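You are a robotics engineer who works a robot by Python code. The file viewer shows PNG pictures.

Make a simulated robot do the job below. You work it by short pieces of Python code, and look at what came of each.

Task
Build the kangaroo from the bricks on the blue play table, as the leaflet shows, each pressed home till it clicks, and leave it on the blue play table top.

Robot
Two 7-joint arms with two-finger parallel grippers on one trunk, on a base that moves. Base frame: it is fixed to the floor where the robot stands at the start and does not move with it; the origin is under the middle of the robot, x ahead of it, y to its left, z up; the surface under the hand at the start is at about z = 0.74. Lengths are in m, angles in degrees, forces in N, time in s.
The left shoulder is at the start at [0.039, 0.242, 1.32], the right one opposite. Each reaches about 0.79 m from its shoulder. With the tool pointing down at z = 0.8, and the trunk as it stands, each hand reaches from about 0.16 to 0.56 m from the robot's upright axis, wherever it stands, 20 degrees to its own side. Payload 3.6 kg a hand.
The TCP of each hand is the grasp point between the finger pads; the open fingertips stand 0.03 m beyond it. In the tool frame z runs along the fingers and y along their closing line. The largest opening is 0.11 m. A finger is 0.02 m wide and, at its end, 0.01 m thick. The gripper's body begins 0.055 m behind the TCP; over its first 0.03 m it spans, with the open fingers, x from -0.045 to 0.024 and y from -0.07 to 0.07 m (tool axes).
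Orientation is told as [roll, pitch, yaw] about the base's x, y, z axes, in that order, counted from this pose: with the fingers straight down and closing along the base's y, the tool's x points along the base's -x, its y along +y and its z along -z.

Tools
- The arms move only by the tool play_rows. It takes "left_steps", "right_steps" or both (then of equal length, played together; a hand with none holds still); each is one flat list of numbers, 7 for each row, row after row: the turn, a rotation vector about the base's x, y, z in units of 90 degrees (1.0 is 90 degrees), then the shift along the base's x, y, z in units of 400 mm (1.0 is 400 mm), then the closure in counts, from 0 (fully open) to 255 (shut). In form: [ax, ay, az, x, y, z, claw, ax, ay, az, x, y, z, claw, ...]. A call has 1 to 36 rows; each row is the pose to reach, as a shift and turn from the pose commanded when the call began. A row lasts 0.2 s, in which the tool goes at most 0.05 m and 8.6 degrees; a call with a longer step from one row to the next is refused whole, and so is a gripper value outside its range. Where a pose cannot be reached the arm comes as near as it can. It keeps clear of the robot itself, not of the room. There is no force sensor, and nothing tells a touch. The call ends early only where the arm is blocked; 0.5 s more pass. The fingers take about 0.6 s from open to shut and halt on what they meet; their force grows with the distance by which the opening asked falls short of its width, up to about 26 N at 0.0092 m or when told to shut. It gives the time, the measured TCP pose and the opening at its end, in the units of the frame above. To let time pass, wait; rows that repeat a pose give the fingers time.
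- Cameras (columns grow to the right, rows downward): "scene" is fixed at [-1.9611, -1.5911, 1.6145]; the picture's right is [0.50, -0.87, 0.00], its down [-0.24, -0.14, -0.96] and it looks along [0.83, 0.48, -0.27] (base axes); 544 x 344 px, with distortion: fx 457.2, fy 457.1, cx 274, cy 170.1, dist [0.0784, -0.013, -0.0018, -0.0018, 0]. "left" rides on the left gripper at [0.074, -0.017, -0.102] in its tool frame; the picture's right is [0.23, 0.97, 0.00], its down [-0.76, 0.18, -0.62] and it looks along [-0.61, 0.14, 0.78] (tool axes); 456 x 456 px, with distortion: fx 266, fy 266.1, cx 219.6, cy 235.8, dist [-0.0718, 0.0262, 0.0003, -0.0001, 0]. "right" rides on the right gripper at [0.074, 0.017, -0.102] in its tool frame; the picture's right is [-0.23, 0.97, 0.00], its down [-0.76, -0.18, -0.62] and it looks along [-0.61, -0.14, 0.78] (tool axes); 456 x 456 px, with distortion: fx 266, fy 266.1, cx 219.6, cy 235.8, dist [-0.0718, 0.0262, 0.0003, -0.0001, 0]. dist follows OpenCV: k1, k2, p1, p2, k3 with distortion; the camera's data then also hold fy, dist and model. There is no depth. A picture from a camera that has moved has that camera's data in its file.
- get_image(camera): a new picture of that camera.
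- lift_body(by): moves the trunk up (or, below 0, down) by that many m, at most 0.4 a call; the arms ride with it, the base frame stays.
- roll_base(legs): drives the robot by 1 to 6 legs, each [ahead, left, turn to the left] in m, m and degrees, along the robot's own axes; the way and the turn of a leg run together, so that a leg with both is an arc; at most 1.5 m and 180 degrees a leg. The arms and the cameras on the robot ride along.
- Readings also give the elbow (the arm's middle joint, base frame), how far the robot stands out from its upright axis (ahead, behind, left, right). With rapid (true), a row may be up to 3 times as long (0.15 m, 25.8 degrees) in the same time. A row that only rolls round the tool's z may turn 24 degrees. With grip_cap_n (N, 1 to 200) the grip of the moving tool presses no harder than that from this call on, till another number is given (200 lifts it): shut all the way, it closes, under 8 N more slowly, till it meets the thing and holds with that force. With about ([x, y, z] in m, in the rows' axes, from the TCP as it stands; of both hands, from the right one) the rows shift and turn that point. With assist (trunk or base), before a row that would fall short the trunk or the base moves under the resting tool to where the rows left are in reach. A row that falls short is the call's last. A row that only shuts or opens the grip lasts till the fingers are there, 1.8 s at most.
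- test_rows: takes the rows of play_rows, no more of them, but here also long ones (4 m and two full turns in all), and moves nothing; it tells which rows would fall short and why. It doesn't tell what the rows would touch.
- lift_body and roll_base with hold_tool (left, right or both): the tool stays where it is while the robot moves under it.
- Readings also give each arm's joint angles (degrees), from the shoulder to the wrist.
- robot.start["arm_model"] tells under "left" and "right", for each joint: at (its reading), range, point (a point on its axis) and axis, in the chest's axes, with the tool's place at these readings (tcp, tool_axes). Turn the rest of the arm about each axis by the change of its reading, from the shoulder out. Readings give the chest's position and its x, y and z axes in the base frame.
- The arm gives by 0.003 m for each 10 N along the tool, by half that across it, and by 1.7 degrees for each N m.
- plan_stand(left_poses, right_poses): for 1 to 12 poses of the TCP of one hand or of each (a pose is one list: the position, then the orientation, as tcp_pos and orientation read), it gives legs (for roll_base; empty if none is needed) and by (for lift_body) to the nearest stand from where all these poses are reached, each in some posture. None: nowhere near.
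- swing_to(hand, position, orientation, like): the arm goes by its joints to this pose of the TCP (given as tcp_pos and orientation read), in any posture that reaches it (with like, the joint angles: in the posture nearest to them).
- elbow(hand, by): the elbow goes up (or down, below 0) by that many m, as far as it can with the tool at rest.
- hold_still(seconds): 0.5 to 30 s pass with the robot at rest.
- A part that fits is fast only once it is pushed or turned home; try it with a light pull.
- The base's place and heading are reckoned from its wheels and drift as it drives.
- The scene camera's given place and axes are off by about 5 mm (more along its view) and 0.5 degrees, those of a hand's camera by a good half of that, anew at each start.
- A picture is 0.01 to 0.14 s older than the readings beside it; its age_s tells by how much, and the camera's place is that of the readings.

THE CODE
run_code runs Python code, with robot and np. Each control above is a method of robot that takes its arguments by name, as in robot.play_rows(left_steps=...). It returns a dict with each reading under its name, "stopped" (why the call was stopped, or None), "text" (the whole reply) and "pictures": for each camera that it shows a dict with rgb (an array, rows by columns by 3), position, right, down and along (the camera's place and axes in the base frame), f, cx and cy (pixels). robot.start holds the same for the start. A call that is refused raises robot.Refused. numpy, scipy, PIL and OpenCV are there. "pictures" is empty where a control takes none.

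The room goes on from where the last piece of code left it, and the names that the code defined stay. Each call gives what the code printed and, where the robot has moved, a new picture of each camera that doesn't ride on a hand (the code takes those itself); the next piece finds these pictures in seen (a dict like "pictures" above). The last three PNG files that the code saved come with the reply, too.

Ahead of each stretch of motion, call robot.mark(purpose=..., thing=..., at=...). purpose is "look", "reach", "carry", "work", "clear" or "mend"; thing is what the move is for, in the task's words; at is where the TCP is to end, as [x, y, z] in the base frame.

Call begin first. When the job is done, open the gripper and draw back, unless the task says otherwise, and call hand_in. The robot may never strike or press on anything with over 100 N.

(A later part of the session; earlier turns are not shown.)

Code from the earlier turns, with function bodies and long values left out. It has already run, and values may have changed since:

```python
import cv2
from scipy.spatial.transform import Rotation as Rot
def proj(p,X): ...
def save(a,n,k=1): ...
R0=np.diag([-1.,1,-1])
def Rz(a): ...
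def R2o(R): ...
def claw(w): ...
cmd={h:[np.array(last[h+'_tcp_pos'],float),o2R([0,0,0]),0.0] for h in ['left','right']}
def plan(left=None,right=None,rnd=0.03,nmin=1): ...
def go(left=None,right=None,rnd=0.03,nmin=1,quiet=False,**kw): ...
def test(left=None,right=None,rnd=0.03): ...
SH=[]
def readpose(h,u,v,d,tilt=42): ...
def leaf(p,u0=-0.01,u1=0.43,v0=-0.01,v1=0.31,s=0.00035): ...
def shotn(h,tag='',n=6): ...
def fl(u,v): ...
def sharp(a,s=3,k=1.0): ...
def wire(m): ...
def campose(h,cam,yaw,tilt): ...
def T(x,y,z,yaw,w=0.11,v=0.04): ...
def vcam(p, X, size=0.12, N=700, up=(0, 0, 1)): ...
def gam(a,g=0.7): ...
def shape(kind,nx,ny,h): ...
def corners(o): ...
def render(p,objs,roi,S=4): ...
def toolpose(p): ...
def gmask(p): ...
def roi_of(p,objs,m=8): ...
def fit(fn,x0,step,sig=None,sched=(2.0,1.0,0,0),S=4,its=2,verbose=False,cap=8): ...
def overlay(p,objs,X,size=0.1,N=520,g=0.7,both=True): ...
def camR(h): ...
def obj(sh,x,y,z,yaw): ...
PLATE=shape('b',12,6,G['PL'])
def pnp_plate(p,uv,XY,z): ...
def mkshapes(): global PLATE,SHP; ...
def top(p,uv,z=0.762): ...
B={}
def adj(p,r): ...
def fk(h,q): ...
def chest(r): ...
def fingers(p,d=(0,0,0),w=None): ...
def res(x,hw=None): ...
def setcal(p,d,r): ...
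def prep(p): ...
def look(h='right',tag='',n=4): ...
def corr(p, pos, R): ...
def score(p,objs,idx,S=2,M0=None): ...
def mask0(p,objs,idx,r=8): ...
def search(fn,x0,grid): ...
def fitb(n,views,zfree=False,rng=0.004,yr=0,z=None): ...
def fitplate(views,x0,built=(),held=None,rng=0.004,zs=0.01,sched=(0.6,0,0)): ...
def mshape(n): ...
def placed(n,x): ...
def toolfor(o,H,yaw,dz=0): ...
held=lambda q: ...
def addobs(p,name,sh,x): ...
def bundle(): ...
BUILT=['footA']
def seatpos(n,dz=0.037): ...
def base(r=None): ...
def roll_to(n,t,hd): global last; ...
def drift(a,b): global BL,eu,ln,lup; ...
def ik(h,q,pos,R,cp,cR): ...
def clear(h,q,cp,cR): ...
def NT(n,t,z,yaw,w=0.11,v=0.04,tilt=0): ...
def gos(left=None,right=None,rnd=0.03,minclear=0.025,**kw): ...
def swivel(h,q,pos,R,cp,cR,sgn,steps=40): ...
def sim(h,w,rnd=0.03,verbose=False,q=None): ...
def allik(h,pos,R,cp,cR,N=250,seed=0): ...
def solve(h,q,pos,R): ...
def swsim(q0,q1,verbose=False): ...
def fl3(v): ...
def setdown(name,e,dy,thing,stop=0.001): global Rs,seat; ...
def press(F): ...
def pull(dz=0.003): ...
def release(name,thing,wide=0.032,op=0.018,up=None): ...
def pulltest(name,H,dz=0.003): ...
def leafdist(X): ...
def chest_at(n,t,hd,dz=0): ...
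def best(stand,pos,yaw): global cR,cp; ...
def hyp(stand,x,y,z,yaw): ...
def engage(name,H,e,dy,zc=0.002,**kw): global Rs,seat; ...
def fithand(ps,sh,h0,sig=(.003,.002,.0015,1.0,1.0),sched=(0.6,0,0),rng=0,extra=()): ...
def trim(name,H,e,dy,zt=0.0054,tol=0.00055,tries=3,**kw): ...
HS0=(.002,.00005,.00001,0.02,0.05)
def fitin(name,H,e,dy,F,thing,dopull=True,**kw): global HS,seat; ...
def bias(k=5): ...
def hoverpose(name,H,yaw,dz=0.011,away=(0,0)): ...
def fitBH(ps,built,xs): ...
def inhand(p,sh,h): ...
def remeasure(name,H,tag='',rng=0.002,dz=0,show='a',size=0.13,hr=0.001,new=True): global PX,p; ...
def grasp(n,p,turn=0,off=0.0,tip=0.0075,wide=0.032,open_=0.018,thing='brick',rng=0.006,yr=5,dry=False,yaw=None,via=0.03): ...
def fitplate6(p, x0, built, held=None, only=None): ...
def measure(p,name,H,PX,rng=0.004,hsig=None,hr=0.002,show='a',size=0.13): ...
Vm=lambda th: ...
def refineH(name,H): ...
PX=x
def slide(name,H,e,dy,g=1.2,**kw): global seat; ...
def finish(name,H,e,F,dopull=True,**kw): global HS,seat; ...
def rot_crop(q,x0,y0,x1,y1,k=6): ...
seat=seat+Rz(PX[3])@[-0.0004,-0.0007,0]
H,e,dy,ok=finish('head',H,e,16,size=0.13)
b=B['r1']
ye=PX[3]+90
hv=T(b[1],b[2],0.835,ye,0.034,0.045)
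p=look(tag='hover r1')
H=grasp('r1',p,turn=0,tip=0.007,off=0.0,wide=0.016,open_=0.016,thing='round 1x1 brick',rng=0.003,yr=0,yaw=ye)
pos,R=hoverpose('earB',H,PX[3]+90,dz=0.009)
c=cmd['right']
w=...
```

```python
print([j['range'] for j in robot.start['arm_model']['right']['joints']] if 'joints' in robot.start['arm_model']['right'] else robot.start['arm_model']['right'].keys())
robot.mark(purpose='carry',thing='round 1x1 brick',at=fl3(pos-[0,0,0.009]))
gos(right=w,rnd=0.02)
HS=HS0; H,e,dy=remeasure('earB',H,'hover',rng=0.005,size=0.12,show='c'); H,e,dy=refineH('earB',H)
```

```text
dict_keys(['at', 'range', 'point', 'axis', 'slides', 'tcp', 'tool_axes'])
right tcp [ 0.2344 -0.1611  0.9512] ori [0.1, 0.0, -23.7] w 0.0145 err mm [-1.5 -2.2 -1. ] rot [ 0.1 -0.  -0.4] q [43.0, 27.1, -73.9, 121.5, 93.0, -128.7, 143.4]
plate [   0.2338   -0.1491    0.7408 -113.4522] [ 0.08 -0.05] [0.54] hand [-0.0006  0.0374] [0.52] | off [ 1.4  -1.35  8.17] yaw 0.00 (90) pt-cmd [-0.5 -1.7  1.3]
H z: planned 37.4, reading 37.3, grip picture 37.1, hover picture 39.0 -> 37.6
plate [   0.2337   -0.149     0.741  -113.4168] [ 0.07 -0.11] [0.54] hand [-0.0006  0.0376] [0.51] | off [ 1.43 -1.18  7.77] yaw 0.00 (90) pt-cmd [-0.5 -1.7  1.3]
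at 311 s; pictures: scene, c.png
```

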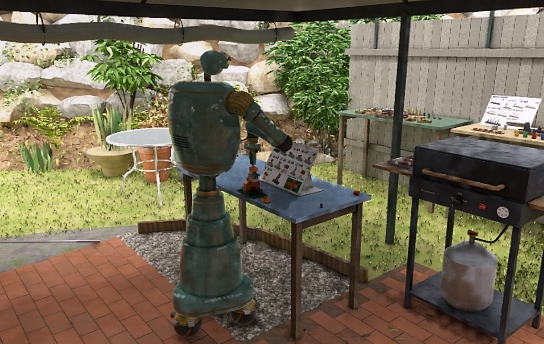

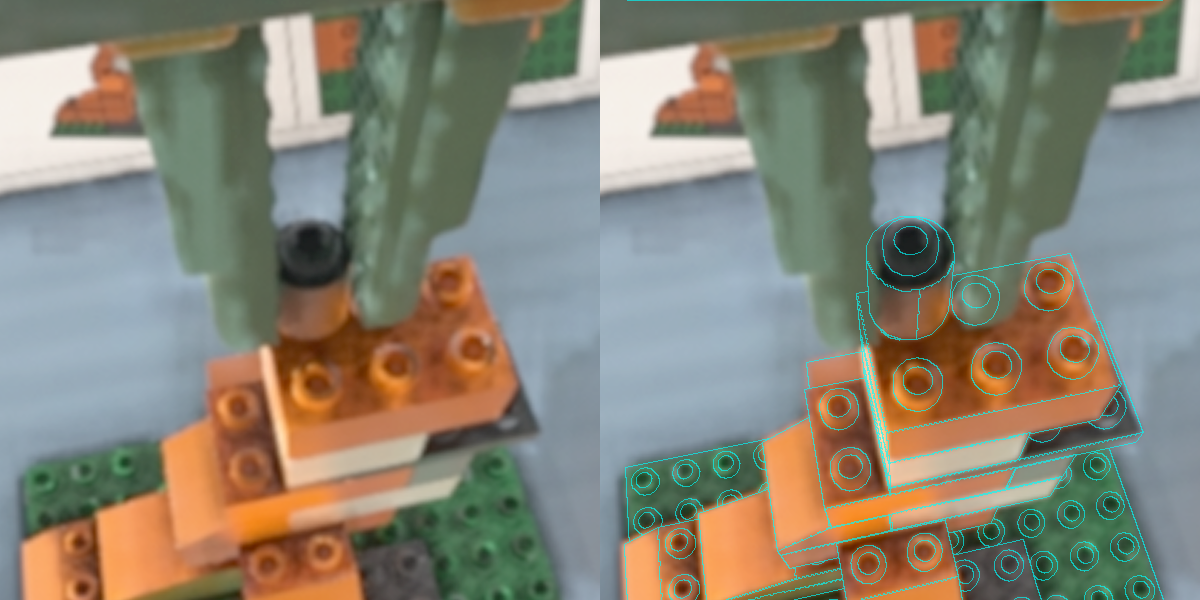

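```python
print(robot.start['arm_model']['right']['range'])
H=np.array(H); H[0]+=(H[2]-0.0371)*0.6; H[2]=0.0371
H,e,dy=remeasure('earB',H,new=False,rng=0,show=None,hr=0)
robot.mark(purpose='work',thing='round 1x1 brick',at=fl3(cmd['right'][0]-e))
HS=HS0
H,e,dy=trim('earB',H,e,dy,size=0.10)
H,e,dy=engage('earB',H,e,dy,size=0.10)
```

```text
[[-66.0, 170.0], [-23.0, 147.0], [-147.0, 147.0], [2.0, 144.0], [-164.0, 164.0], [-164.0, 164.0], [-172.0, 172.0]]
plate [   0.2337   -0.1491    0.7407 -113.4469] [ 0.09 -0.09] [0.54] hand [-0.0004  0.0371] [0.53] | off [ 1.39 -1.43  8.47] yaw 0.00 (90) pt-cmd [-0.5 -1.7  1.3]
plate [   0.2336   -0.1484    0.7397 -113.4562] [0.04 0.02] [0.53] hand [-0.0004  0.0371] [0.52] | off [-0.02  0.26  5.89] yaw 0.00 (90) pt-cmd [ 0.  -1.   0.8]
right tcp [ 0.2354 -0.1599  0.9454] ori [0.1, 0.0, -23.7] w 0.0145 err mm [-1.9 -1.6 -0.1] rot [ 0.1 -0.  -0.4] q [42.2, 26.9, -73.6, 120.4, 91.5, -127.8, 141.9]
plate [   0.2327   -0.1484    0.7398 -113.4094] [0.11 0.03] [0.53] hand [-0.0005  0.0371] [0.55] | off [-0.    0.14  3.24] yaw 0.00 (90) pt-cmd [-0.9 -1.   1.8]
at 312 s; pictures: scene, a.png
```

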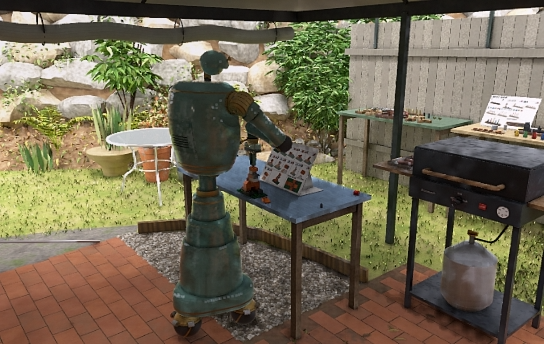

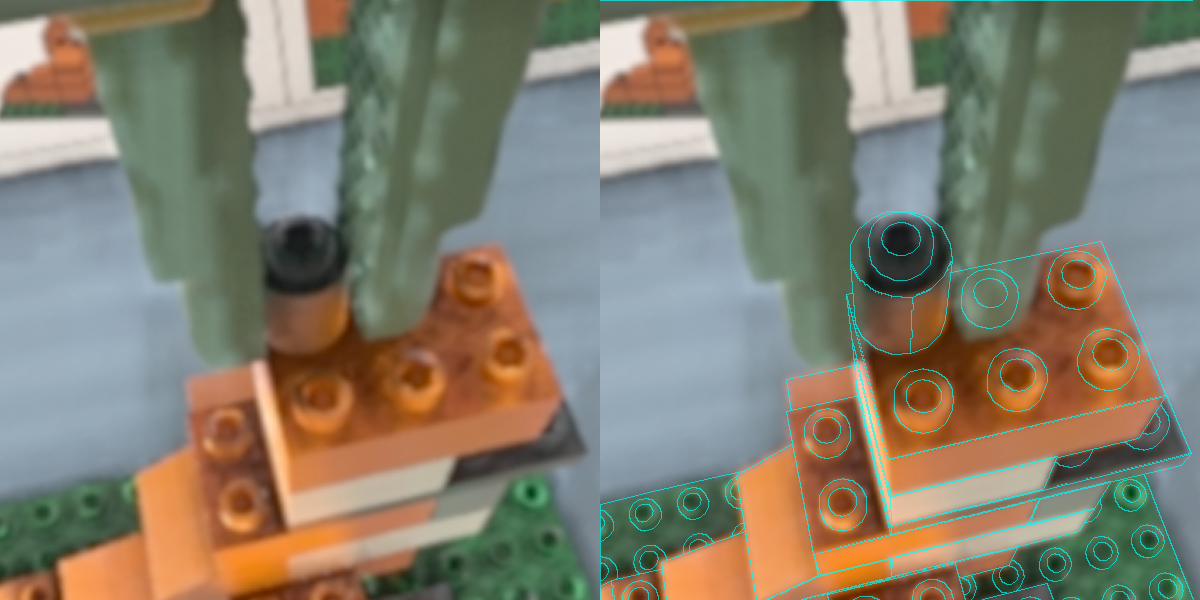

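```python
H,e,dy,ok=finish('earB',H,e,9,size=0.10); print(ok)
```

```text
right tcp [ 0.2352 -0.1594  0.9426] ori [0.1, 0.0, -23.7] w 0.0145 err mm [-2.1 -1.1  2.1] rot [ 0.1 -0.  -0.4] q [41.9, 26.7, -73.7, 119.8, 90.8, -127.3, 141.2]
plate [   0.232    -0.1489    0.7404 -113.4846] [0.13 0.09] [0.53] hand [-0.0005  0.0371] [0.57] | off [-0.1   0.22 -0.15] yaw 0.00 (90) pt-cmd [-1.5 -1.5  4. ]
travel 3.39
right tcp [ 0.236  -0.1588  0.9454] ori [0.1, 0.0, -23.7] w 0.0145 err mm [-1.3 -0.5 -0.8] rot [ 0.1 -0.  -0.4] q [42.3, 26.7, -73.9, 120.2, 91.4, -127.7, 142.0]
plate [   0.2343   -0.1487    0.7414 -113.5991] [-0.56 -0.39] [0.55] hand [-0.0005  0.0371] [0.57] | off [-0.39 -0.22  1.17] yaw 0.00 (90) pt-cmd [ 0.4 -0.8  0.7]
CAME OFF
False
at 313 s; pictures: scene, b.png, c.png
```

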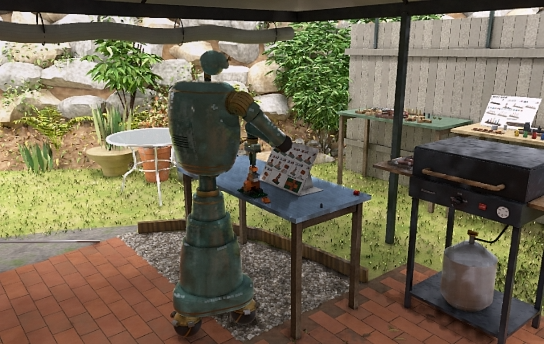

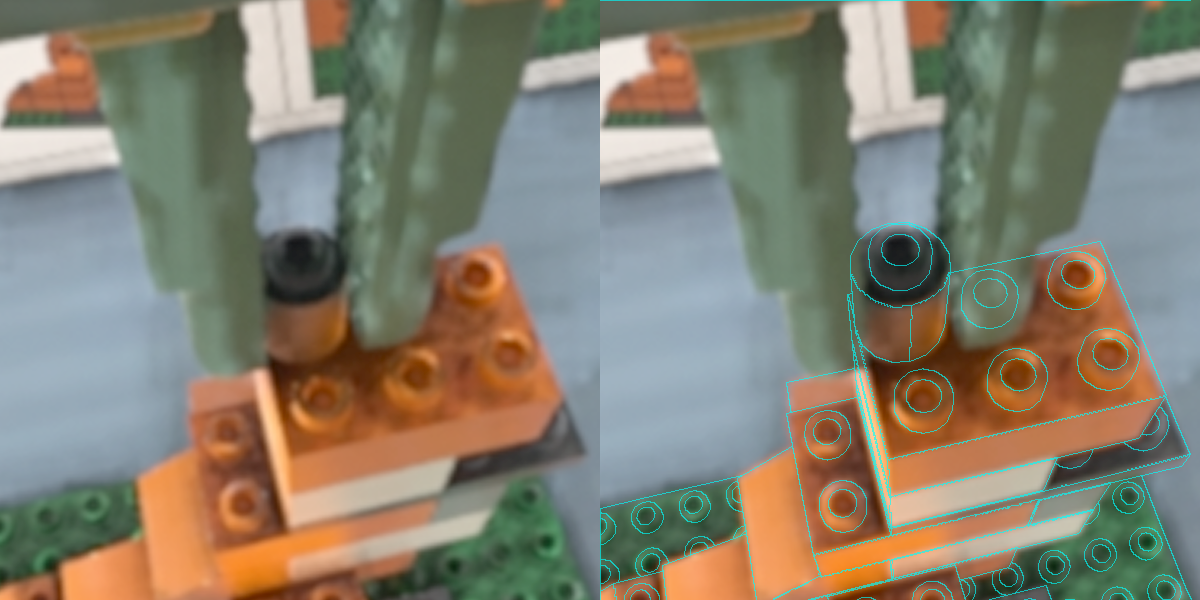

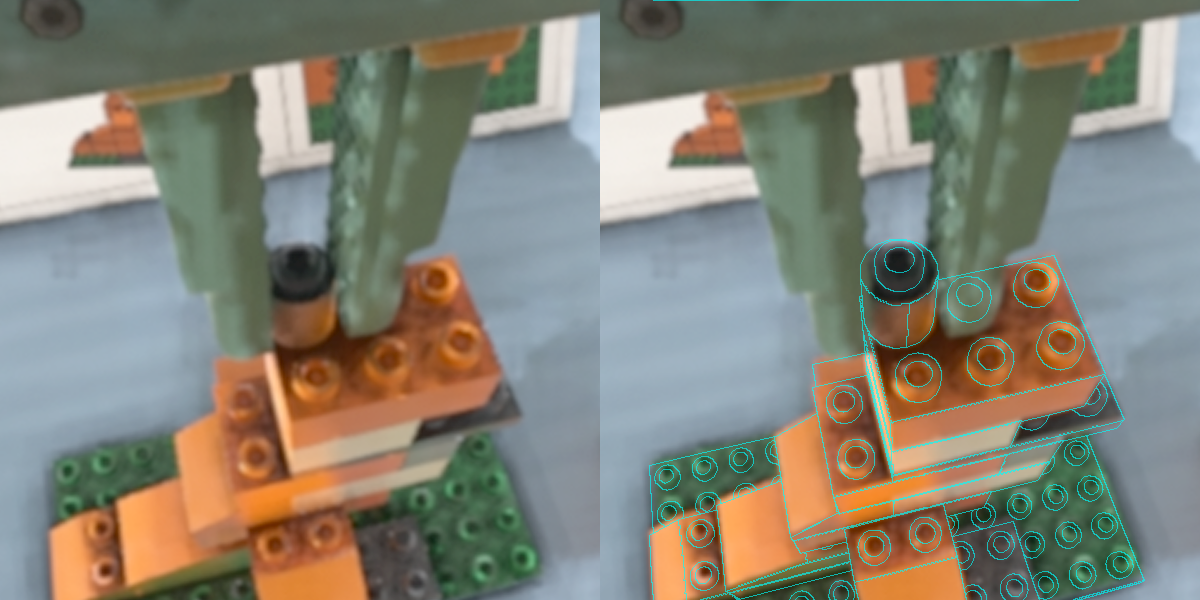

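```python
qs=[q for q in SH if q['tag'] in('set earB','press earB','pull earB')][-3:]
def rawcrop(q,cx=218,cy=205,hw=55,k=4):
    a=q['rgb'][cy-hw:cy+hw,cx-hw:cx+hw][::-1,::-1]
    return cv2.resize(np.ascontiguousarray(a),None,fx=k,fy=k,interpolation=cv2.INTER_CUBIC)
sh=mshape('earB')[0]
print(proj(qs[1],inhand(qs[1],sh,H)[2][None]))
ims=[rawcrop(q) for q in qs]
save(np.hstack(ims),'a')
def fitfree(q,names,x0,held):
    c0=placed(names[-1],x0)[2]+[0,0,0.019]
    def objs(x):
        o=[obj(PLATE,*x[:4])]+[placed(m,x[:4]) for m in BUILT]
        M=Rot.from_rotvec(np.radians([x[4],x[5],0])).as_matrix(); c=c0+np.array(x[:3])-x0[:3]
        return [(s,M@R,M@(t-c)+c) for s,R,t in o]
    idx=[BUILT.index(m)+1 if m!='plate' else 0 for m in names]
    f=lambda x:[(q,objs(x)+[held(q)],idx)]
    x,s,rr=fit(f,np.r_[x0,0,0],[.0002,.0002,.0003,.15,.15,.15],sig=[1,1,.01,10,3,3],sched=(0.6,0.3,0),its=4,cap=4)
    return x,objs(x),rr
for q in qs:
    hd=lambda qq:inhand(qq,sh,H)
    x,s,rr=fitplate([q],PX,BUILT,hd,rng=0.003,sched=(0.8,0.3))
    for names in (['plate']+BUILT,['chest','arms','neck','head']):
        x6,oo,rr=fitfree(q,names,x,hd); hb=oo[BUILT.index('head')+1]
        rel=hb[1].T@(hd(q)[2]-hb[2]); print(q['tag'],len(names),x6.round(4),rr,(rel*1e3).round(2))
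```

```text
[[217.72225018 191.5064875 ]]
set earB 19 [ 2.327000e-01 -1.483000e-01  7.399000e-01 -1.133647e+02  6.510000e-02
 -5.500000e-03] [0.53] [-15.95   8.27  22.36]
set earB 4 [   0.233    -0.1486    0.7389 -113.335     0.1603    0.1459] [0.44] [-16.08   7.8   23.43]
press earB 19 [   0.2321   -0.1489    0.7402 -113.4679    0.1581    0.1156] [0.53] [-16.09   8.15  19.27]
press earB 4 [   0.2326   -0.1494    0.7387 -113.6114    0.2236    0.517 ] [0.47] [-16.29   7.48  20.82]
pull earB 19 [   0.2341   -0.1484    0.7423 -113.5433   -0.7174   -0.4376] [0.54] [-16.1    8.11  19.62]
pull earB 4 [   0.2344   -0.1487    0.7411 -113.4941   -0.775    -0.4116] [0.48] [-16.25   7.75  20.79]
at 313 s; pictures: a.png
```

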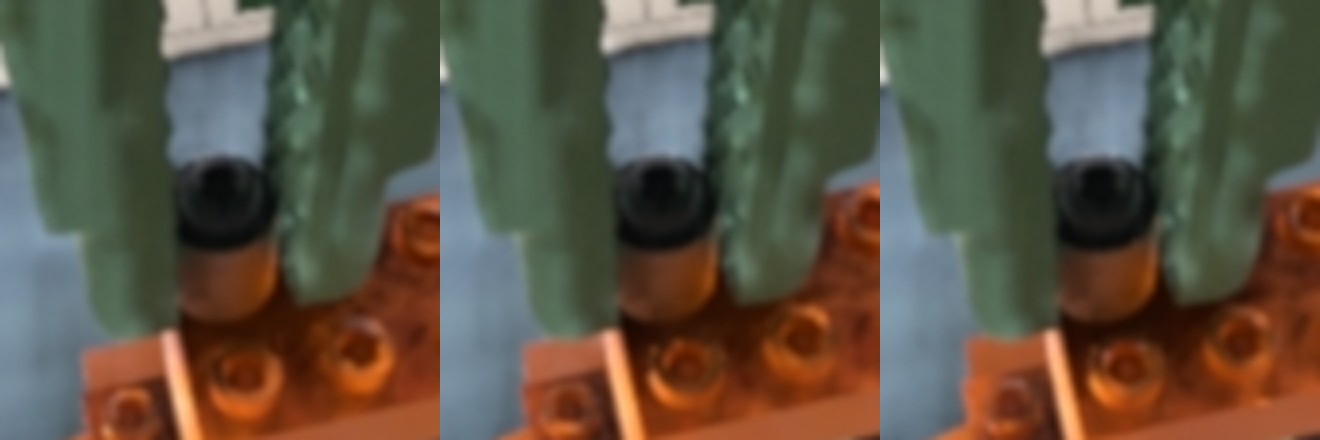

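```python
c=cmd['right']; b=B['r2']; ye=PX[3]+90
hv=T(b[1],b[2],0.835,ye,0.034,0.045); hv[0]-=bias()
w=[[seat+[0,0,0.045],c[1],claw(0.034),0.015],
   [np.array([0.205,-0.33,0.965]),Rz(ye)@R0,claw(0.034),0.045],hv]
sim('right',w+[[hv[0]-[0,0,0.06],hv[1],0]],0.018); r=test(right=w+[[hv[0]-[0,0,0.06],hv[1],0]])
release('earB','round 1x1 brick',wide=0.016,op=0.018)
robot.mark(purpose='reach',thing='round 1x1 brick',at=fl3([hv[0][0],hv[0][1],0.777]))
gos(right=w,rnd=0.018)
p=look(tag='hover r2'); save(p['rgb'],'b',1.5)
print(grasp('r2',p,turn=0,tip=0.007,off=0.0,wide=0.016,open_=0.016,thing='round 1x1 brick',dry=True,rng=0.006,yr=0,yaw=ye))
```

```text
min clearance arm,wrist,hand [0.194 0.155 0.109] end [0.195 0.174 0.132] elbow [-1.000e-03 -5.350e-01  1.137e+00] q [ 20.  55. -45.  61.  86. -65.  28.]
17 rows: every row is in reach
right tcp [ 0.2186 -0.6144  0.8346] ori [0.2, 0.0, -23.7] w 0.0334 err mm [ 0.4 -0.4 -0.4] rot [ 0.2 -0.1 -0.2] q [19.9, 65.5, -45.5, 75.0, 90.9, -69.7, 36.9]
r2 [ 0.2192 -0.6154  0.741  -0.4934] [0.57] free z 0.7423
(array([ 0.21762032, -0.61412464,  0.777     ]), array([[-0.91716696,  0.39850316,  0.        ],
       [ 0.39850316,  0.91716696,  0.        ],
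       [ 0.        ,  0.        , -1.        ]]))
at 318 s; pictures: scene, b.png, a.png
```

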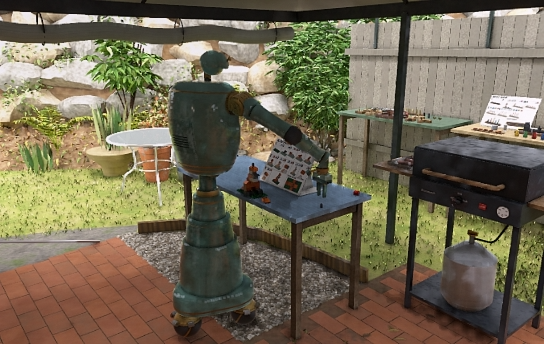

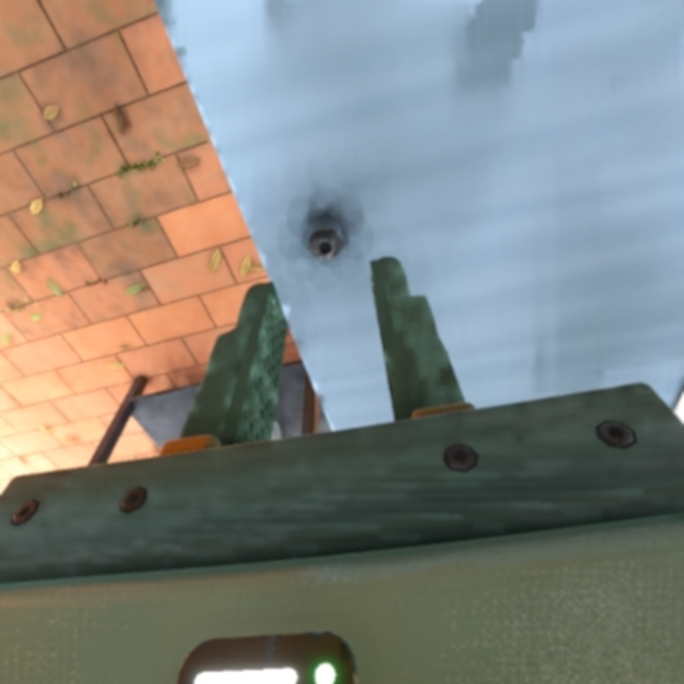

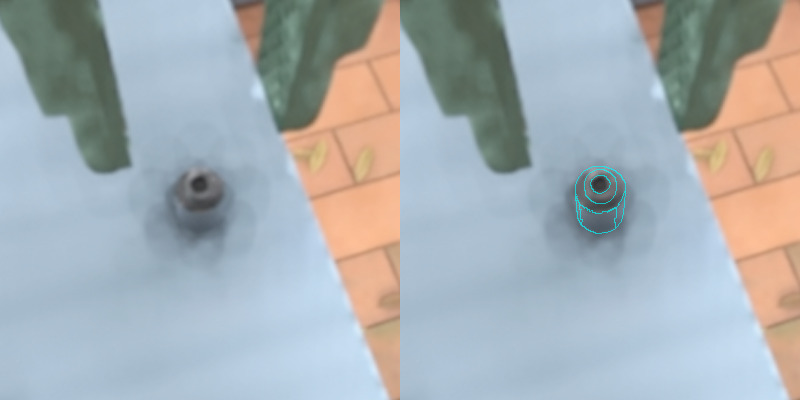

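```python
H=grasp('r2',p,turn=0,tip=0.007,off=-0.001,wide=0.016,open_=0.016,thing='round 1x1 brick',rng=0.003,yr=0,yaw=ye)
print(SH[-1]['pt'])
pos,R=hoverpose('earA',H,PX[3]+90,dz=0.009,away=(0,-0.004))
c=cmd['right']
w=[[c[0]+[-0.002,0.004,0.06],c[1],255,0.035],
   [np.array([0.19,-0.33,0.96]),R,255,0.045],
   [pos+[-0.014,-0.028,0.028],R,255,0.035],
   [pos+[0,0,0.022],R,255,0.018],[pos,R,255,0.012]]
sim('right',w,0.018)
for r_ in plan(None,w,0.018)['right']: print(r_[0].round(3), (Rz(-PX[3])@(r_[0]-PX[:3])/0.016+[6,3,0]).round(1)[:2], R2o(r_[1]).round(0))
```

```text
r2 [ 0.2193 -0.6154  0.741  -0.4934] [0.56] free z 0.7443
right tcp [ 0.2168 -0.6148  0.7762] ori [0.1, 0.2, -23.8] w 0.0144 err mm [ 0.1 -1.1 -0.8] rot [ 0.2  0.1 -0.3] q [20.8, 56.2, -46.0, 61.2, 87.0, -64.6, 28.6]
in hand [-0.0013  0.0004  0.0374 -0.3489  0.0457] [0.52]
[ 0.21636039 -0.61496579  0.77821226]
min clearance arm,wrist,hand [0.199 0.16  0.114] end [0.274 0.28  0.252] elbow [ 0.124 -0.419  1.086] q [  40.   26.  -74.  124.   94. -134.  148.]
[ 0.216 -0.613  0.788] [33.  13.7] [  0.   0. -23.]
[ 0.215 -0.611  0.815] [32.9 13.6] [  0.   0. -23.]
[ 0.213 -0.594  0.844] [32. 13.] [  0.   0. -23.]
[ 0.21  -0.554  0.861] [29.8 11.8] [  0.   0. -23.]
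[ 0.206 -0.514  0.879] [27.6 10.6] [  0.   0. -23.]
[ 0.203 -0.474  0.896] [25.4  9.4] [  0.   0. -23.]
[ 0.199 -0.434  0.914] [23.2  8.2] [  0.   0. -23.]
[ 0.196 -0.394  0.932] [21.  7.] [  0.   0. -23.]
[ 0.192 -0.354  0.949] [18.8  5.8] [  0.   0. -23.]
[ 0.191 -0.319  0.961] [16.8  4.9] [  0.   0. -23.]
[ 0.194 -0.285  0.966] [14.8  4.2] [  0.   0. -23.]
[ 0.196 -0.252  0.971] [12.8  3.5] [  0.   0. -23.]
[ 0.199 -0.218  0.975] [10.8  2.8] [  0.   0. -23.]
[ 0.202 -0.187  0.979] [9.  2.2] [  0.   0. -23.]
[ 0.207 -0.169  0.979] [7.8 2.1] [  0.   0. -23.]
[ 0.214 -0.155  0.972] [6.8 2.1] [  0.   0. -23.]
[ 0.216 -0.15   0.963] [6.5 2.1] [  0.   0. -23.]
[ 0.216 -0.15   0.953] [6.5 2.1] [  0.   0. -23.]
at 321 s; pictures: scene, a.png, b.png
```

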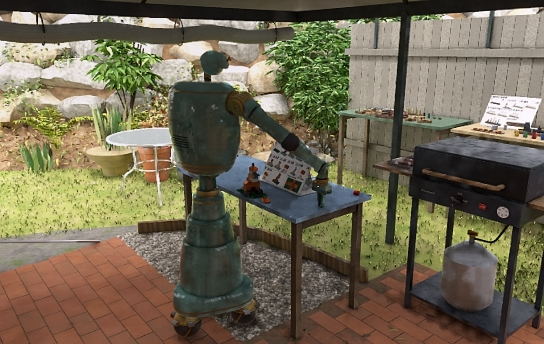

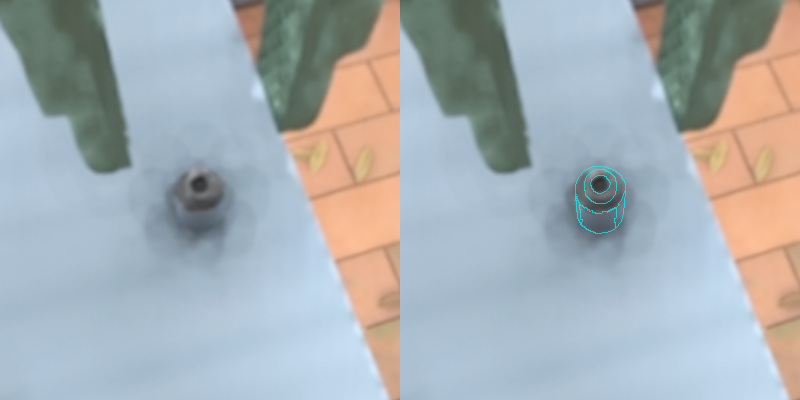

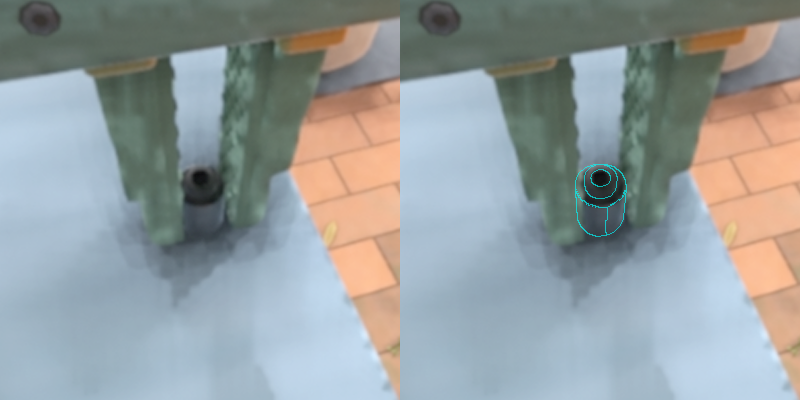

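```python
robot.mark(purpose='carry',thing='round 1x1 brick',at=fl3(pos-[0,0,0.009]))
gos(right=w,rnd=0.018)
HS=HS0; H,e,dy=remeasure('earA',H,'hover',rng=0.005,size=0.12,show='c'); H,e,dy=refineH('earA',H)
```

```text
right tcp [ 0.2154 -0.1522  0.9533] ori [0.1, 0.2, -23.8] w 0.0144 err mm [-1.1 -2.2  0.3] rot [ 0.2  0.1 -0.3] q [40.9, 26.3, -74.4, 124.4, 93.5, -132.3, 148.3]
plate [   0.2336   -0.1477    0.741  -113.5522] [-0.03  0.01] [0.54] hand [-0.001   0.0374] [0.54] | off [ 2.78 -5.55  8.43] yaw 0.00 (90) pt-cmd [-0.7 -2.3  1.1]
H z: planned 37.4, reading 37.0, grip picture 36.4, hover picture 38.6 -> 37.3
plate [   0.2336   -0.1478    0.741  -113.5819] [0.02 0.03] [0.54] hand [-0.001   0.0373] [0.54] | off [ 2.69 -5.64  8.53] yaw 0.00 (90) pt-cmd [-0.7 -2.3  1.1]
at 325 s; pictures: scene, c.png
```

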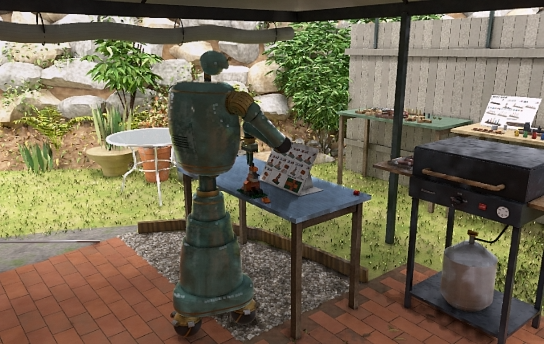

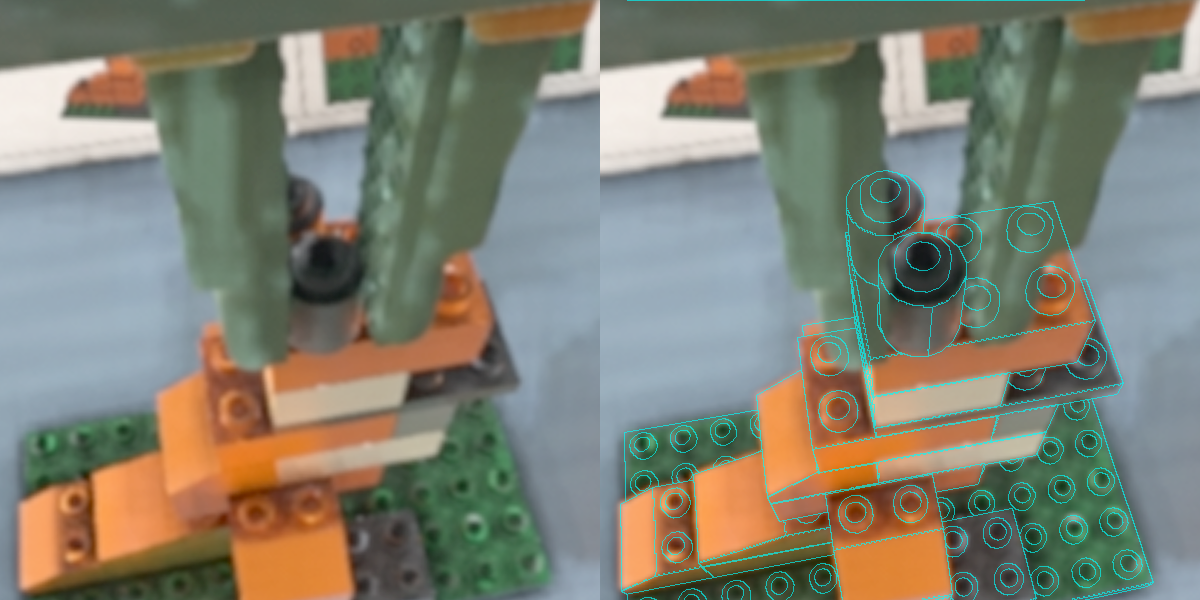

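```python
H=np.array(H); H[0]+=(H[2]-0.0370)*0.6; H[2]=0.0370
H,e,dy=remeasure('earA',H,new=False,rng=0,show=None,hr=0)
robot.mark(purpose='work',thing='round 1x1 brick',at=fl3(cmd['right'][0]-e))
HS=HS0
c=cmd['right']; go(right=[[c[0]-e*[0.9,0.9,1]+[0,0,0.0056],c[1],255,0.005]],quiet=True,nmin=2)
H,e,dy=remeasure('earA',H,'trim',size=0.10)
H,e,dy=trim('earA',H,e,dy,size=0.10,tries=2)
H,e,dy=engage('earA',H,e,dy,size=0.10)
```

```text
plate [   0.2337   -0.1478    0.7409 -113.6126] [-0.01  0.05] [0.53] hand [-0.0009  0.037 ] [0.54] | off [ 2.76 -5.8   8.88] yaw 0.00 (90) pt-cmd [-0.7 -2.3  1.1]
plate [   0.2345   -0.1473    0.7406 -113.5879] [-0.15  0.06] [0.54] hand [-0.0008  0.037 ] [0.52] | off [ 0.1  -0.91  5.78] yaw 0.00 (90) pt-cmd [ 0.  -1.5  0.9]
plate [   0.2346   -0.1476    0.7403 -113.5654] [-0.06  0.09] [0.54] hand [-0.0007  0.037 ] [0.51] | off [-0.11 -0.73  5.73] yaw 0.00 (90) pt-cmd [-0.1 -1.5  1. ]
plate [   0.233    -0.1482    0.7399 -113.6237] [-0.05  0.11] [0.53] hand [-0.0007  0.037 ] [0.52] | off [-0.57 -0.55  5.5 ] yaw 0.00 (90) pt-cmd [-1.8 -1.5  0.6]
right tcp [ 0.2217 -0.1523  0.9461] ori [0.1, 0.2, -23.8] w 0.0144 err mm [-1.7 -1.5  0.4] rot [ 0.2  0.1 -0.3] q [40.5, 25.9, -73.7, 122.3, 92.2, -131.1, 145.7]
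plate [   0.2333   -0.1471    0.7417 -113.525 ] [-0.15  0.02] [0.55] hand [-0.0007  0.037 ] [0.5] | off [0.03 0.79 2.89] yaw 0.00 (90) pt-cmd [-0.7 -1.   3.1]
at 327 s; pictures: scene, a.png
```

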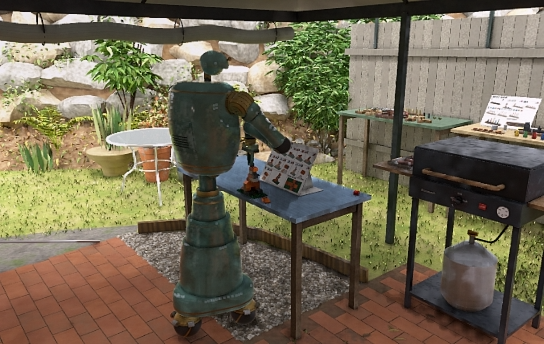

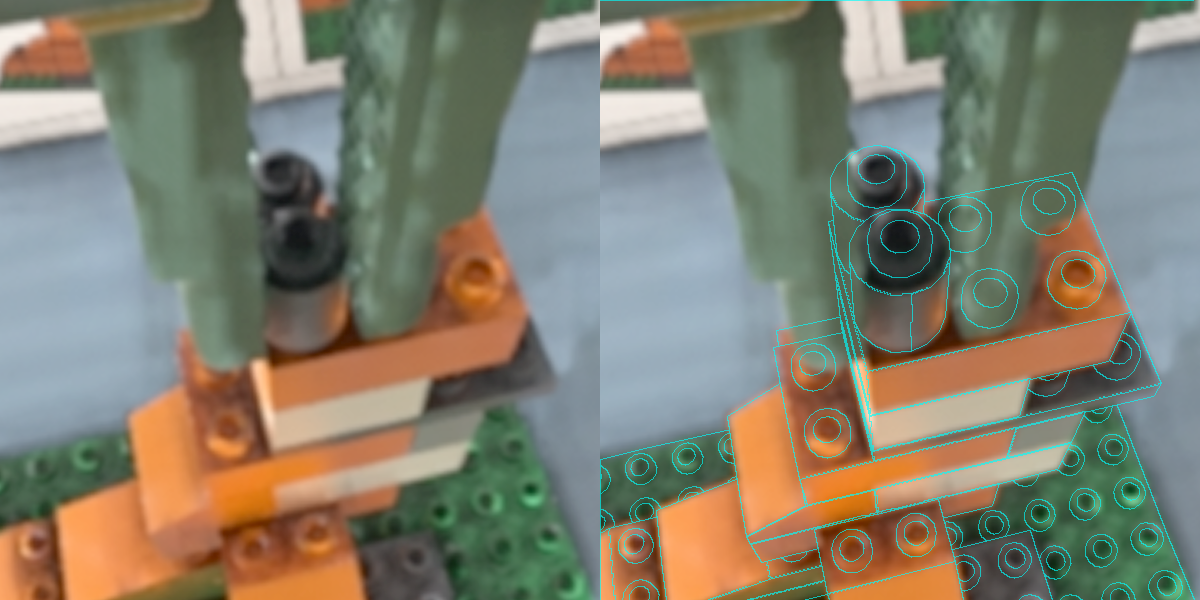

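```python
qs=[q for q in SH if q['tag'] in('trim earA','set earA')][-3:]+[look(tag='check earA')]
for q in qs:
    hd=lambda qq:inhand(qq,sh,H)
    x,s,rr=fitplate([q],PX,BUILT,hd,rng=0.003,sched=(0.8,0.3))
    for names in (['plate']+BUILT,['chest','arms','neck','earB','head']):
        x6,oo,rr=fitfree(q,names,x,hd); hb=oo[BUILT.index('head')+1]
        rel=hb[1].T@(hd(q)[2]-hb[2]); print(q['tag'],len(names),x6.round(4),rr,(rel*1e3-[-16,-8,19.3]).round(2))
save(np.hstack([rawcrop(q) for q in qs[1:]]),'a')
```

```text
trim earA 20 [ 2.347000e-01 -1.476000e-01  7.403000e-01 -1.135717e+02 -4.800000e-02
  1.159000e-01] [0.54] [-0.13 -0.75  5.74]
trim earA 5 [ 2.352000e-01 -1.482000e-01  7.385000e-01 -1.136726e+02 -2.520000e-01
  8.520000e-02] [0.41] [-0.42 -1.45  7.61]
trim earA 20 [ 2.329000e-01 -1.481000e-01  7.401000e-01 -1.136217e+02 -9.040000e-02
  9.570000e-02] [0.53] [-0.52 -0.42  5.29]
trim earA 5 [ 2.332000e-01 -1.483000e-01  7.386000e-01 -1.133692e+02 -3.829000e-01
 -3.840000e-02] [0.41] [-0.6  -0.8   6.86]
set earA 20 [ 2.333000e-01 -1.471000e-01  7.417000e-01 -1.135044e+02 -1.418000e-01
  1.840000e-02] [0.55] [-0.02  0.77  2.87]
set earA 5 [   0.2341   -0.1479    0.7396 -113.746    -0.3435    0.2703] [0.4] [-0.32 -0.26  5.06]
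check earA 20 [ 2.33300e-01 -1.47000e-01  7.41800e-01 -1.13531e+02 -1.72800e-01
  4.12000e-02] [0.55] [0.05 0.79 2.74]
check earA 5 [ 2.340000e-01 -1.481000e-01  7.390000e-01 -1.131991e+02  1.120000e-02
 -4.770000e-02] [0.39] [-0.7  -0.26  5.59]
at 327 s; pictures: a.png
```

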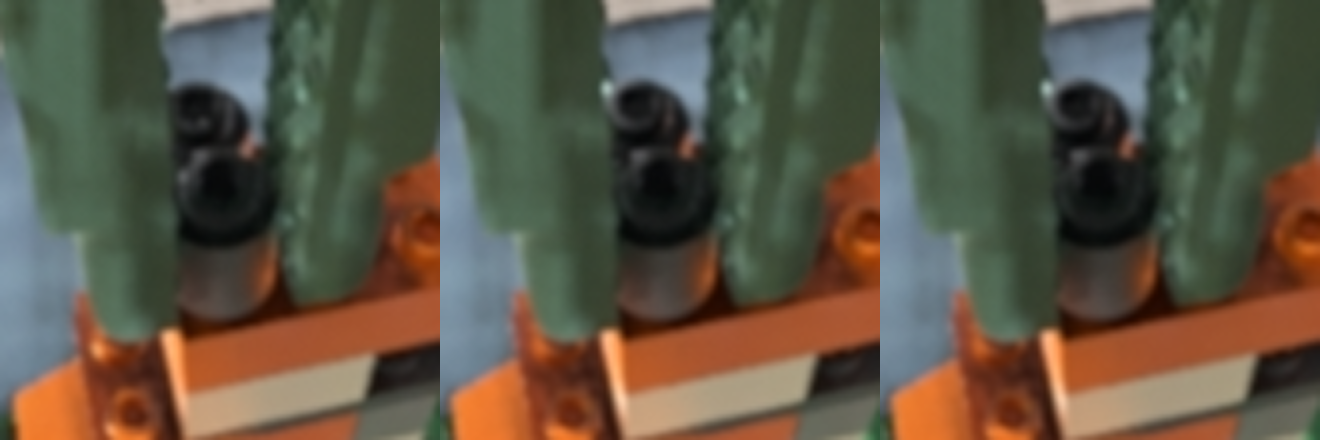

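```python
seat=seat+Rz(PX[3])@[0,-0.0005,0]
go(right=[[seat+[0,0,0.002],Rs,255,0.002]],nmin=3)
H,e,dy=remeasure('earA',H,'slide',size=0.10)
```

```text
right tcp [ 0.2216 -0.1526  0.9456] ori [0.2, 0.1, -23.8] w 0.0144 err mm [-1.4 -2.  -0.1] rot [ 0.2  0.  -0.3] q [40.3, 26.0, -73.6, 122.4, 91.8, -131.0, 145.5]
plate [   0.2336   -0.1493    0.7421 -113.6942] [-0.08 -0.03] [0.54] hand [-0.0007  0.037 ] [0.5] | off [0.15 0.48 2.44] yaw 0.00 (90) pt-cmd [-0.4 -3.4  3.1]
at 328 s; pictures: scene, a.png
```

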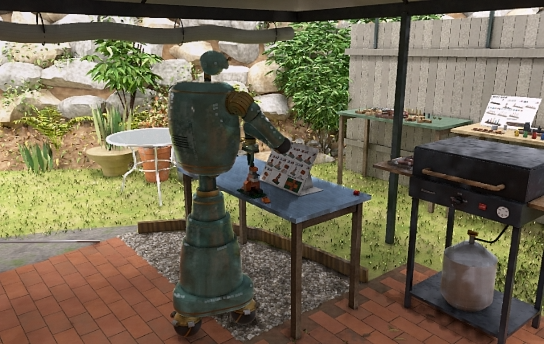

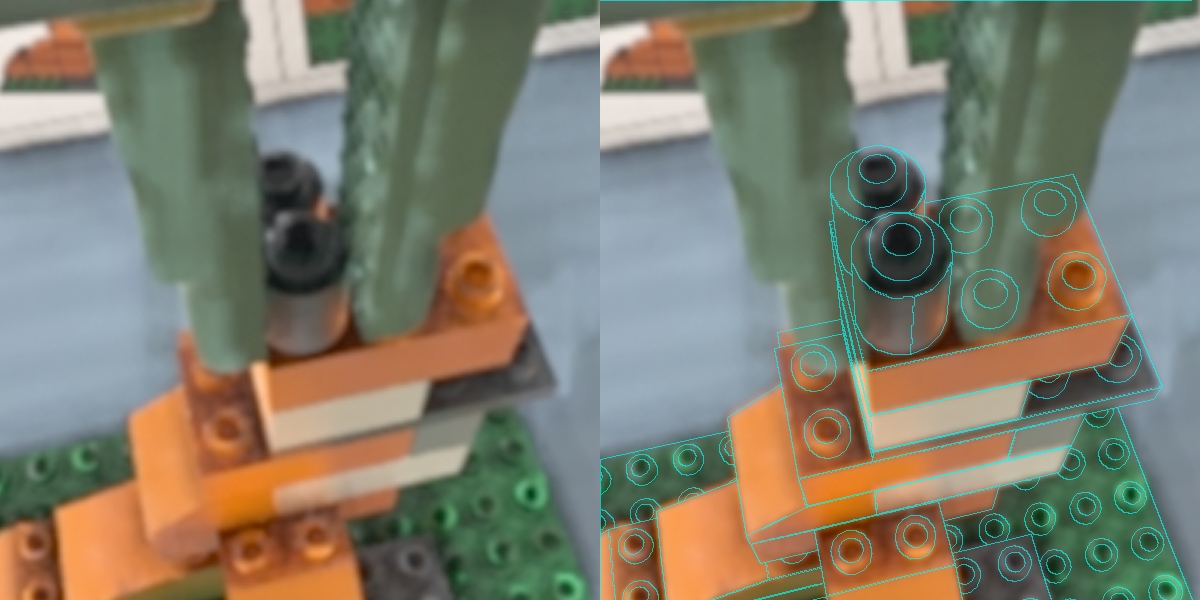

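```python
H,e,dy,ok=finish('earA',H,e,9,size=0.10); print(ok)
qs=[q for q in SH if q['tag'] in('slide earA','press earA','pull earA')][-3:]
for q in qs:
    hd=lambda qq:inhand(qq,sh,H)
    x,s,rr=fitplate([q],PX,BUILT,hd,rng=0.003,sched=(0.8,0.3))
    x6,oo,rr=fitfree(q,['plate']+BUILT,x,hd); hb=oo[BUILT.index('head')+1]
    rel=hb[1].T@(hd(q)[2]-hb[2]); print(q['tag'],x6.round(4),rr,(rel*1e3-[-16,-8,19.3]).round(2))
save(np.hstack([rawcrop(q) for q in qs]),'a')
```

```text
right tcp [ 0.2214 -0.1522  0.9427] ori [0.1, 0.1, -23.8] w 0.0144 err mm [-1.6 -1.6  2.2] rot [ 0.1  0.1 -0.3] q [38.7, 25.6, -72.7, 121.9, 90.8, -131.5, 144.7]
plate [   0.2329   -0.1472    0.7415 -113.5966] [-0.12 -0.19] [0.55] hand [-0.0007  0.037 ] [0.58] | off [ 0.21  0.35 -0.53] yaw 0.00 (90) pt-cmd [-1.3 -1.3  4.7]
travel 2.98
right tcp [ 0.2211 -0.1508  0.9456] ori [0.1, 0.2, -23.8] w 0.0144 err mm [-1.9 -0.2 -0.6] rot [ 0.2  0.1 -0.3] q [39.4, 25.7, -73.0, 122.3, 91.7, -131.8, 145.6]
plate [   0.2336   -0.1471    0.7433 -113.4777] [-0.27  1.01] [0.53] hand [-0.0008  0.0369] [0.58] | off [ 0.35  0.3  -0.43] yaw 0.00 (90) pt-cmd [-0.6 -1.2  0.8]
FAST
True
slide earA [ 2.336000e-01 -1.493000e-01  7.421000e-01 -1.137237e+02 -1.140000e-01
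 -3.580000e-02] [0.54] [0.2  0.53 2.58]
press earA [ 2.329000e-01 -1.473000e-01  7.416000e-01 -1.135908e+02 -8.650000e-02
 -2.099000e-01] [0.55] [ 0.09  0.34 -0.42]
pull earA [   0.2339   -0.1472    0.7428 -113.5365   -0.2594    1.0994] [0.53] [ 0.15  0.34 -0.19]
at 329 s; pictures: scene, b.png, c.png, a.png
```

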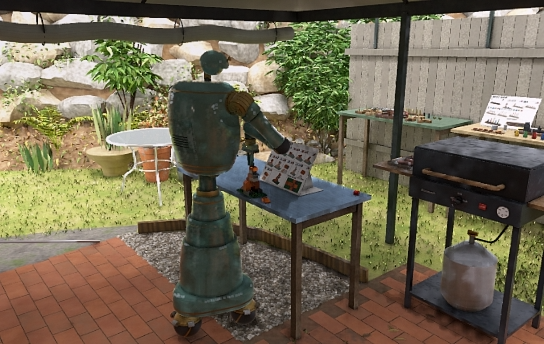

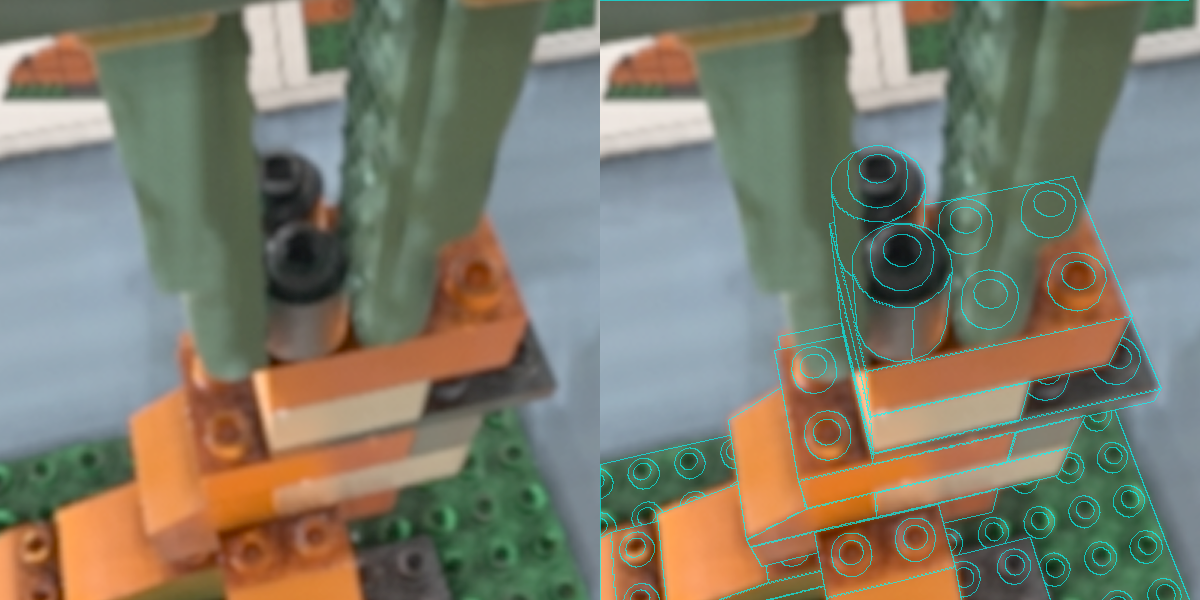

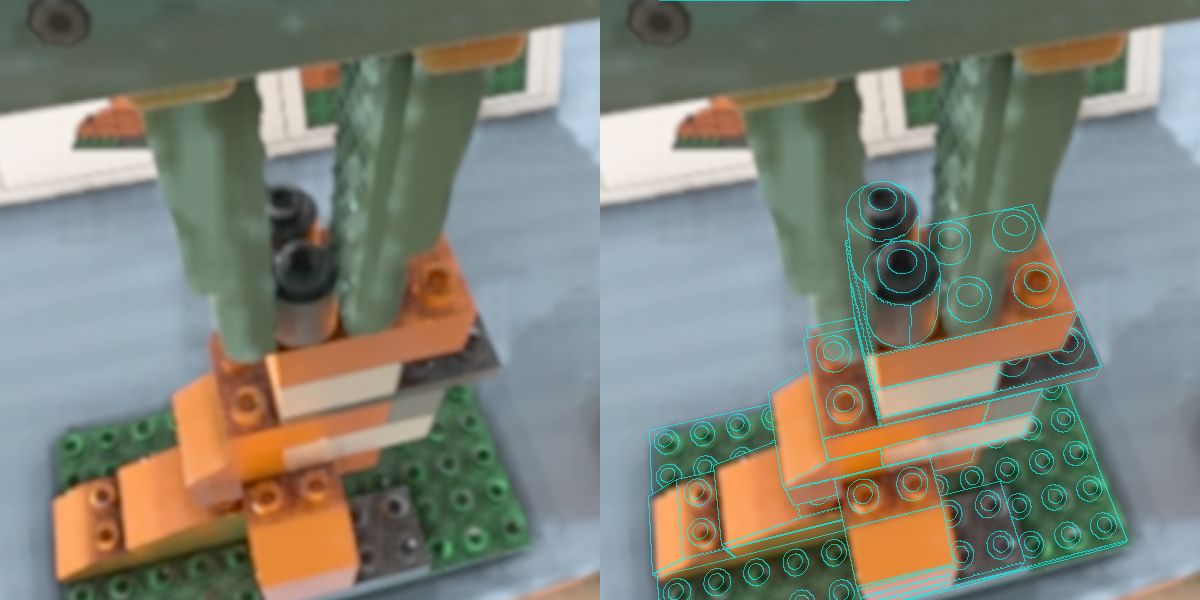

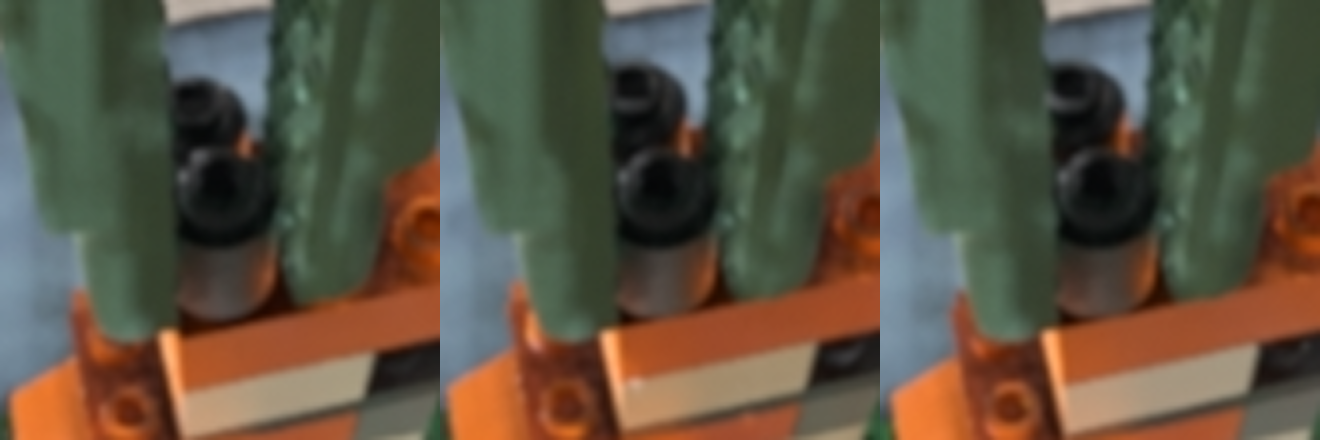

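```python
c=cmd['right']; b=B['sl32a']; ys=b[4]+180
hv=T(b[1]+0.001,b[2]+0.002,0.835,ys,0.05,0.035); hv[0]-=bias()+hv[1][:,0]*0.0095
w=[[seat+[0,0,0.043],c[1],claw(0.034),0.015],
   [np.array([0.187,-0.245,0.955]),Rz(15)@R0,claw(0.045),0.04],hv]
sim('right',w+[[hv[0]-[0,0,0.06],hv[1],0]],0.018); r=test(right=w+[[hv[0]-[0,0,0.06],hv[1],0]])
for r_ in plan(None,w,0.018)['right']: print(r_[0].round(3), (Rz(-PX[3])@(r_[0]-PX[:3])/0.016+[6,3,0]).round(1)[:2], R2o(r_[1]).round(0))
```

```text
min clearance arm,wrist,hand [0.243 0.196 0.148] end [0.243 0.196 0.148] elbow [-0.025 -0.492  1.086] q [ 12.  46. -65. 109.  52. -83.  20.]
18 rows: every row is in reach
[ 0.223 -0.151  0.957] [6.4 2.5] [  0.   0. -23.]
[ 0.223 -0.151  0.971] [6.4 2.5] [  0.   0. -23.]
[ 0.221 -0.155  0.983] [6.7 2.5] [  0.   0. -22.]
[ 0.217 -0.166  0.981] [7.5 2.6] [  0.   0. -17.]
[ 0.211 -0.182  0.976] [8.5 2.6] [  0.   0. -11.]
[ 0.205 -0.198  0.971] [9.6 2.7] [ 0.  0. -4.]
[ 0.199 -0.214  0.965] [10.7  2.7] [0. 0. 2.]
[ 0.193 -0.23   0.96 ] [11.7  2.8] [0. 0. 9.]
[ 0.187 -0.244  0.953] [12.7  2.8] [ 0.  0. 15.]
[ 0.181 -0.252  0.937] [13.3  2.7] [ 0.  0. 21.]
[ 0.176 -0.259  0.921] [13.8  2.5] [ 0.  0. 27.]
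[ 0.17  -0.266  0.904] [14.4  2.4] [ 0.  0. 33.]
[ 0.165 -0.273  0.887] [14.9  2.2] [ 0.  0. 38.]
[ 0.159 -0.28   0.87 ] [15.4  2.1] [ 0.  0. 44.]
[ 0.154 -0.286  0.854] [16.   1.9] [ 0.  0. 50.]
[ 0.149 -0.292  0.841] [16.4  1.8] [ 0.  0. 54.]
[ 0.148 -0.294  0.835] [16.5  1.8] [ 0.  0. 56.]
at 329 s; pictures: scene
```

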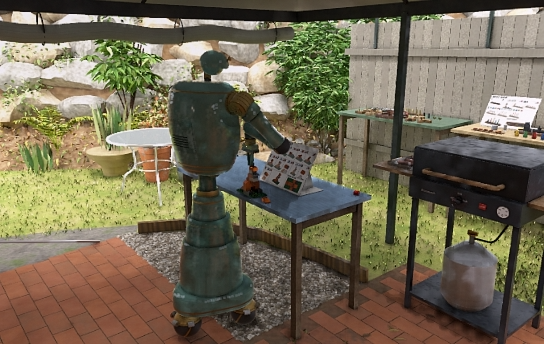

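```python
release('earA','round 1x1 brick',wide=0.016,op=0.018)
robot.mark(purpose='reach',thing='orange 2x3 slope',at=fl3([hv[0][0],hv[0][1],0.775]))
gos(right=w,rnd=0.018)
p=look(tag='hover sl32a'); save(p['rgb'],'b',1.5)
x,s,rr=fitb('sl32a',[p],rng=0.008,yr=5); print(x.round(4),rr); B['sl32a'][1:]=list(x)
print(grasp('sl32a',p,turn=180,tip=0.004,off=0.0095,open_=0.014,thing='orange 2x3 slope',dry=True,rng=0.003))
```

```text
right tcp [ 0.1467 -0.2953  0.8339] ori [0.5, 0.0, 55.3] w 0.0498 err mm [-0.9 -1.3 -1.1] rot [ 0.3  0.4 -0.8] q [15.2, 52.0, -65.2, 121.4, 59.8, -93.2, 28.5]
[   0.1422   -0.3064    0.741  -122.1056] [0.51]
sl32a [   0.1422   -0.3064    0.741  -122.0603] [0.51] free z 0.7397
(array([ 0.14799685, -0.29736692,  0.774     ]), array([[-0.53081083, -0.84749033,  0.        ],
       [-0.84749033,  0.53081083,  0.        ],
       [ 0.        ,  0.        , -1.        ]]))
at 335 s; pictures: scene, b.png, a.png
```

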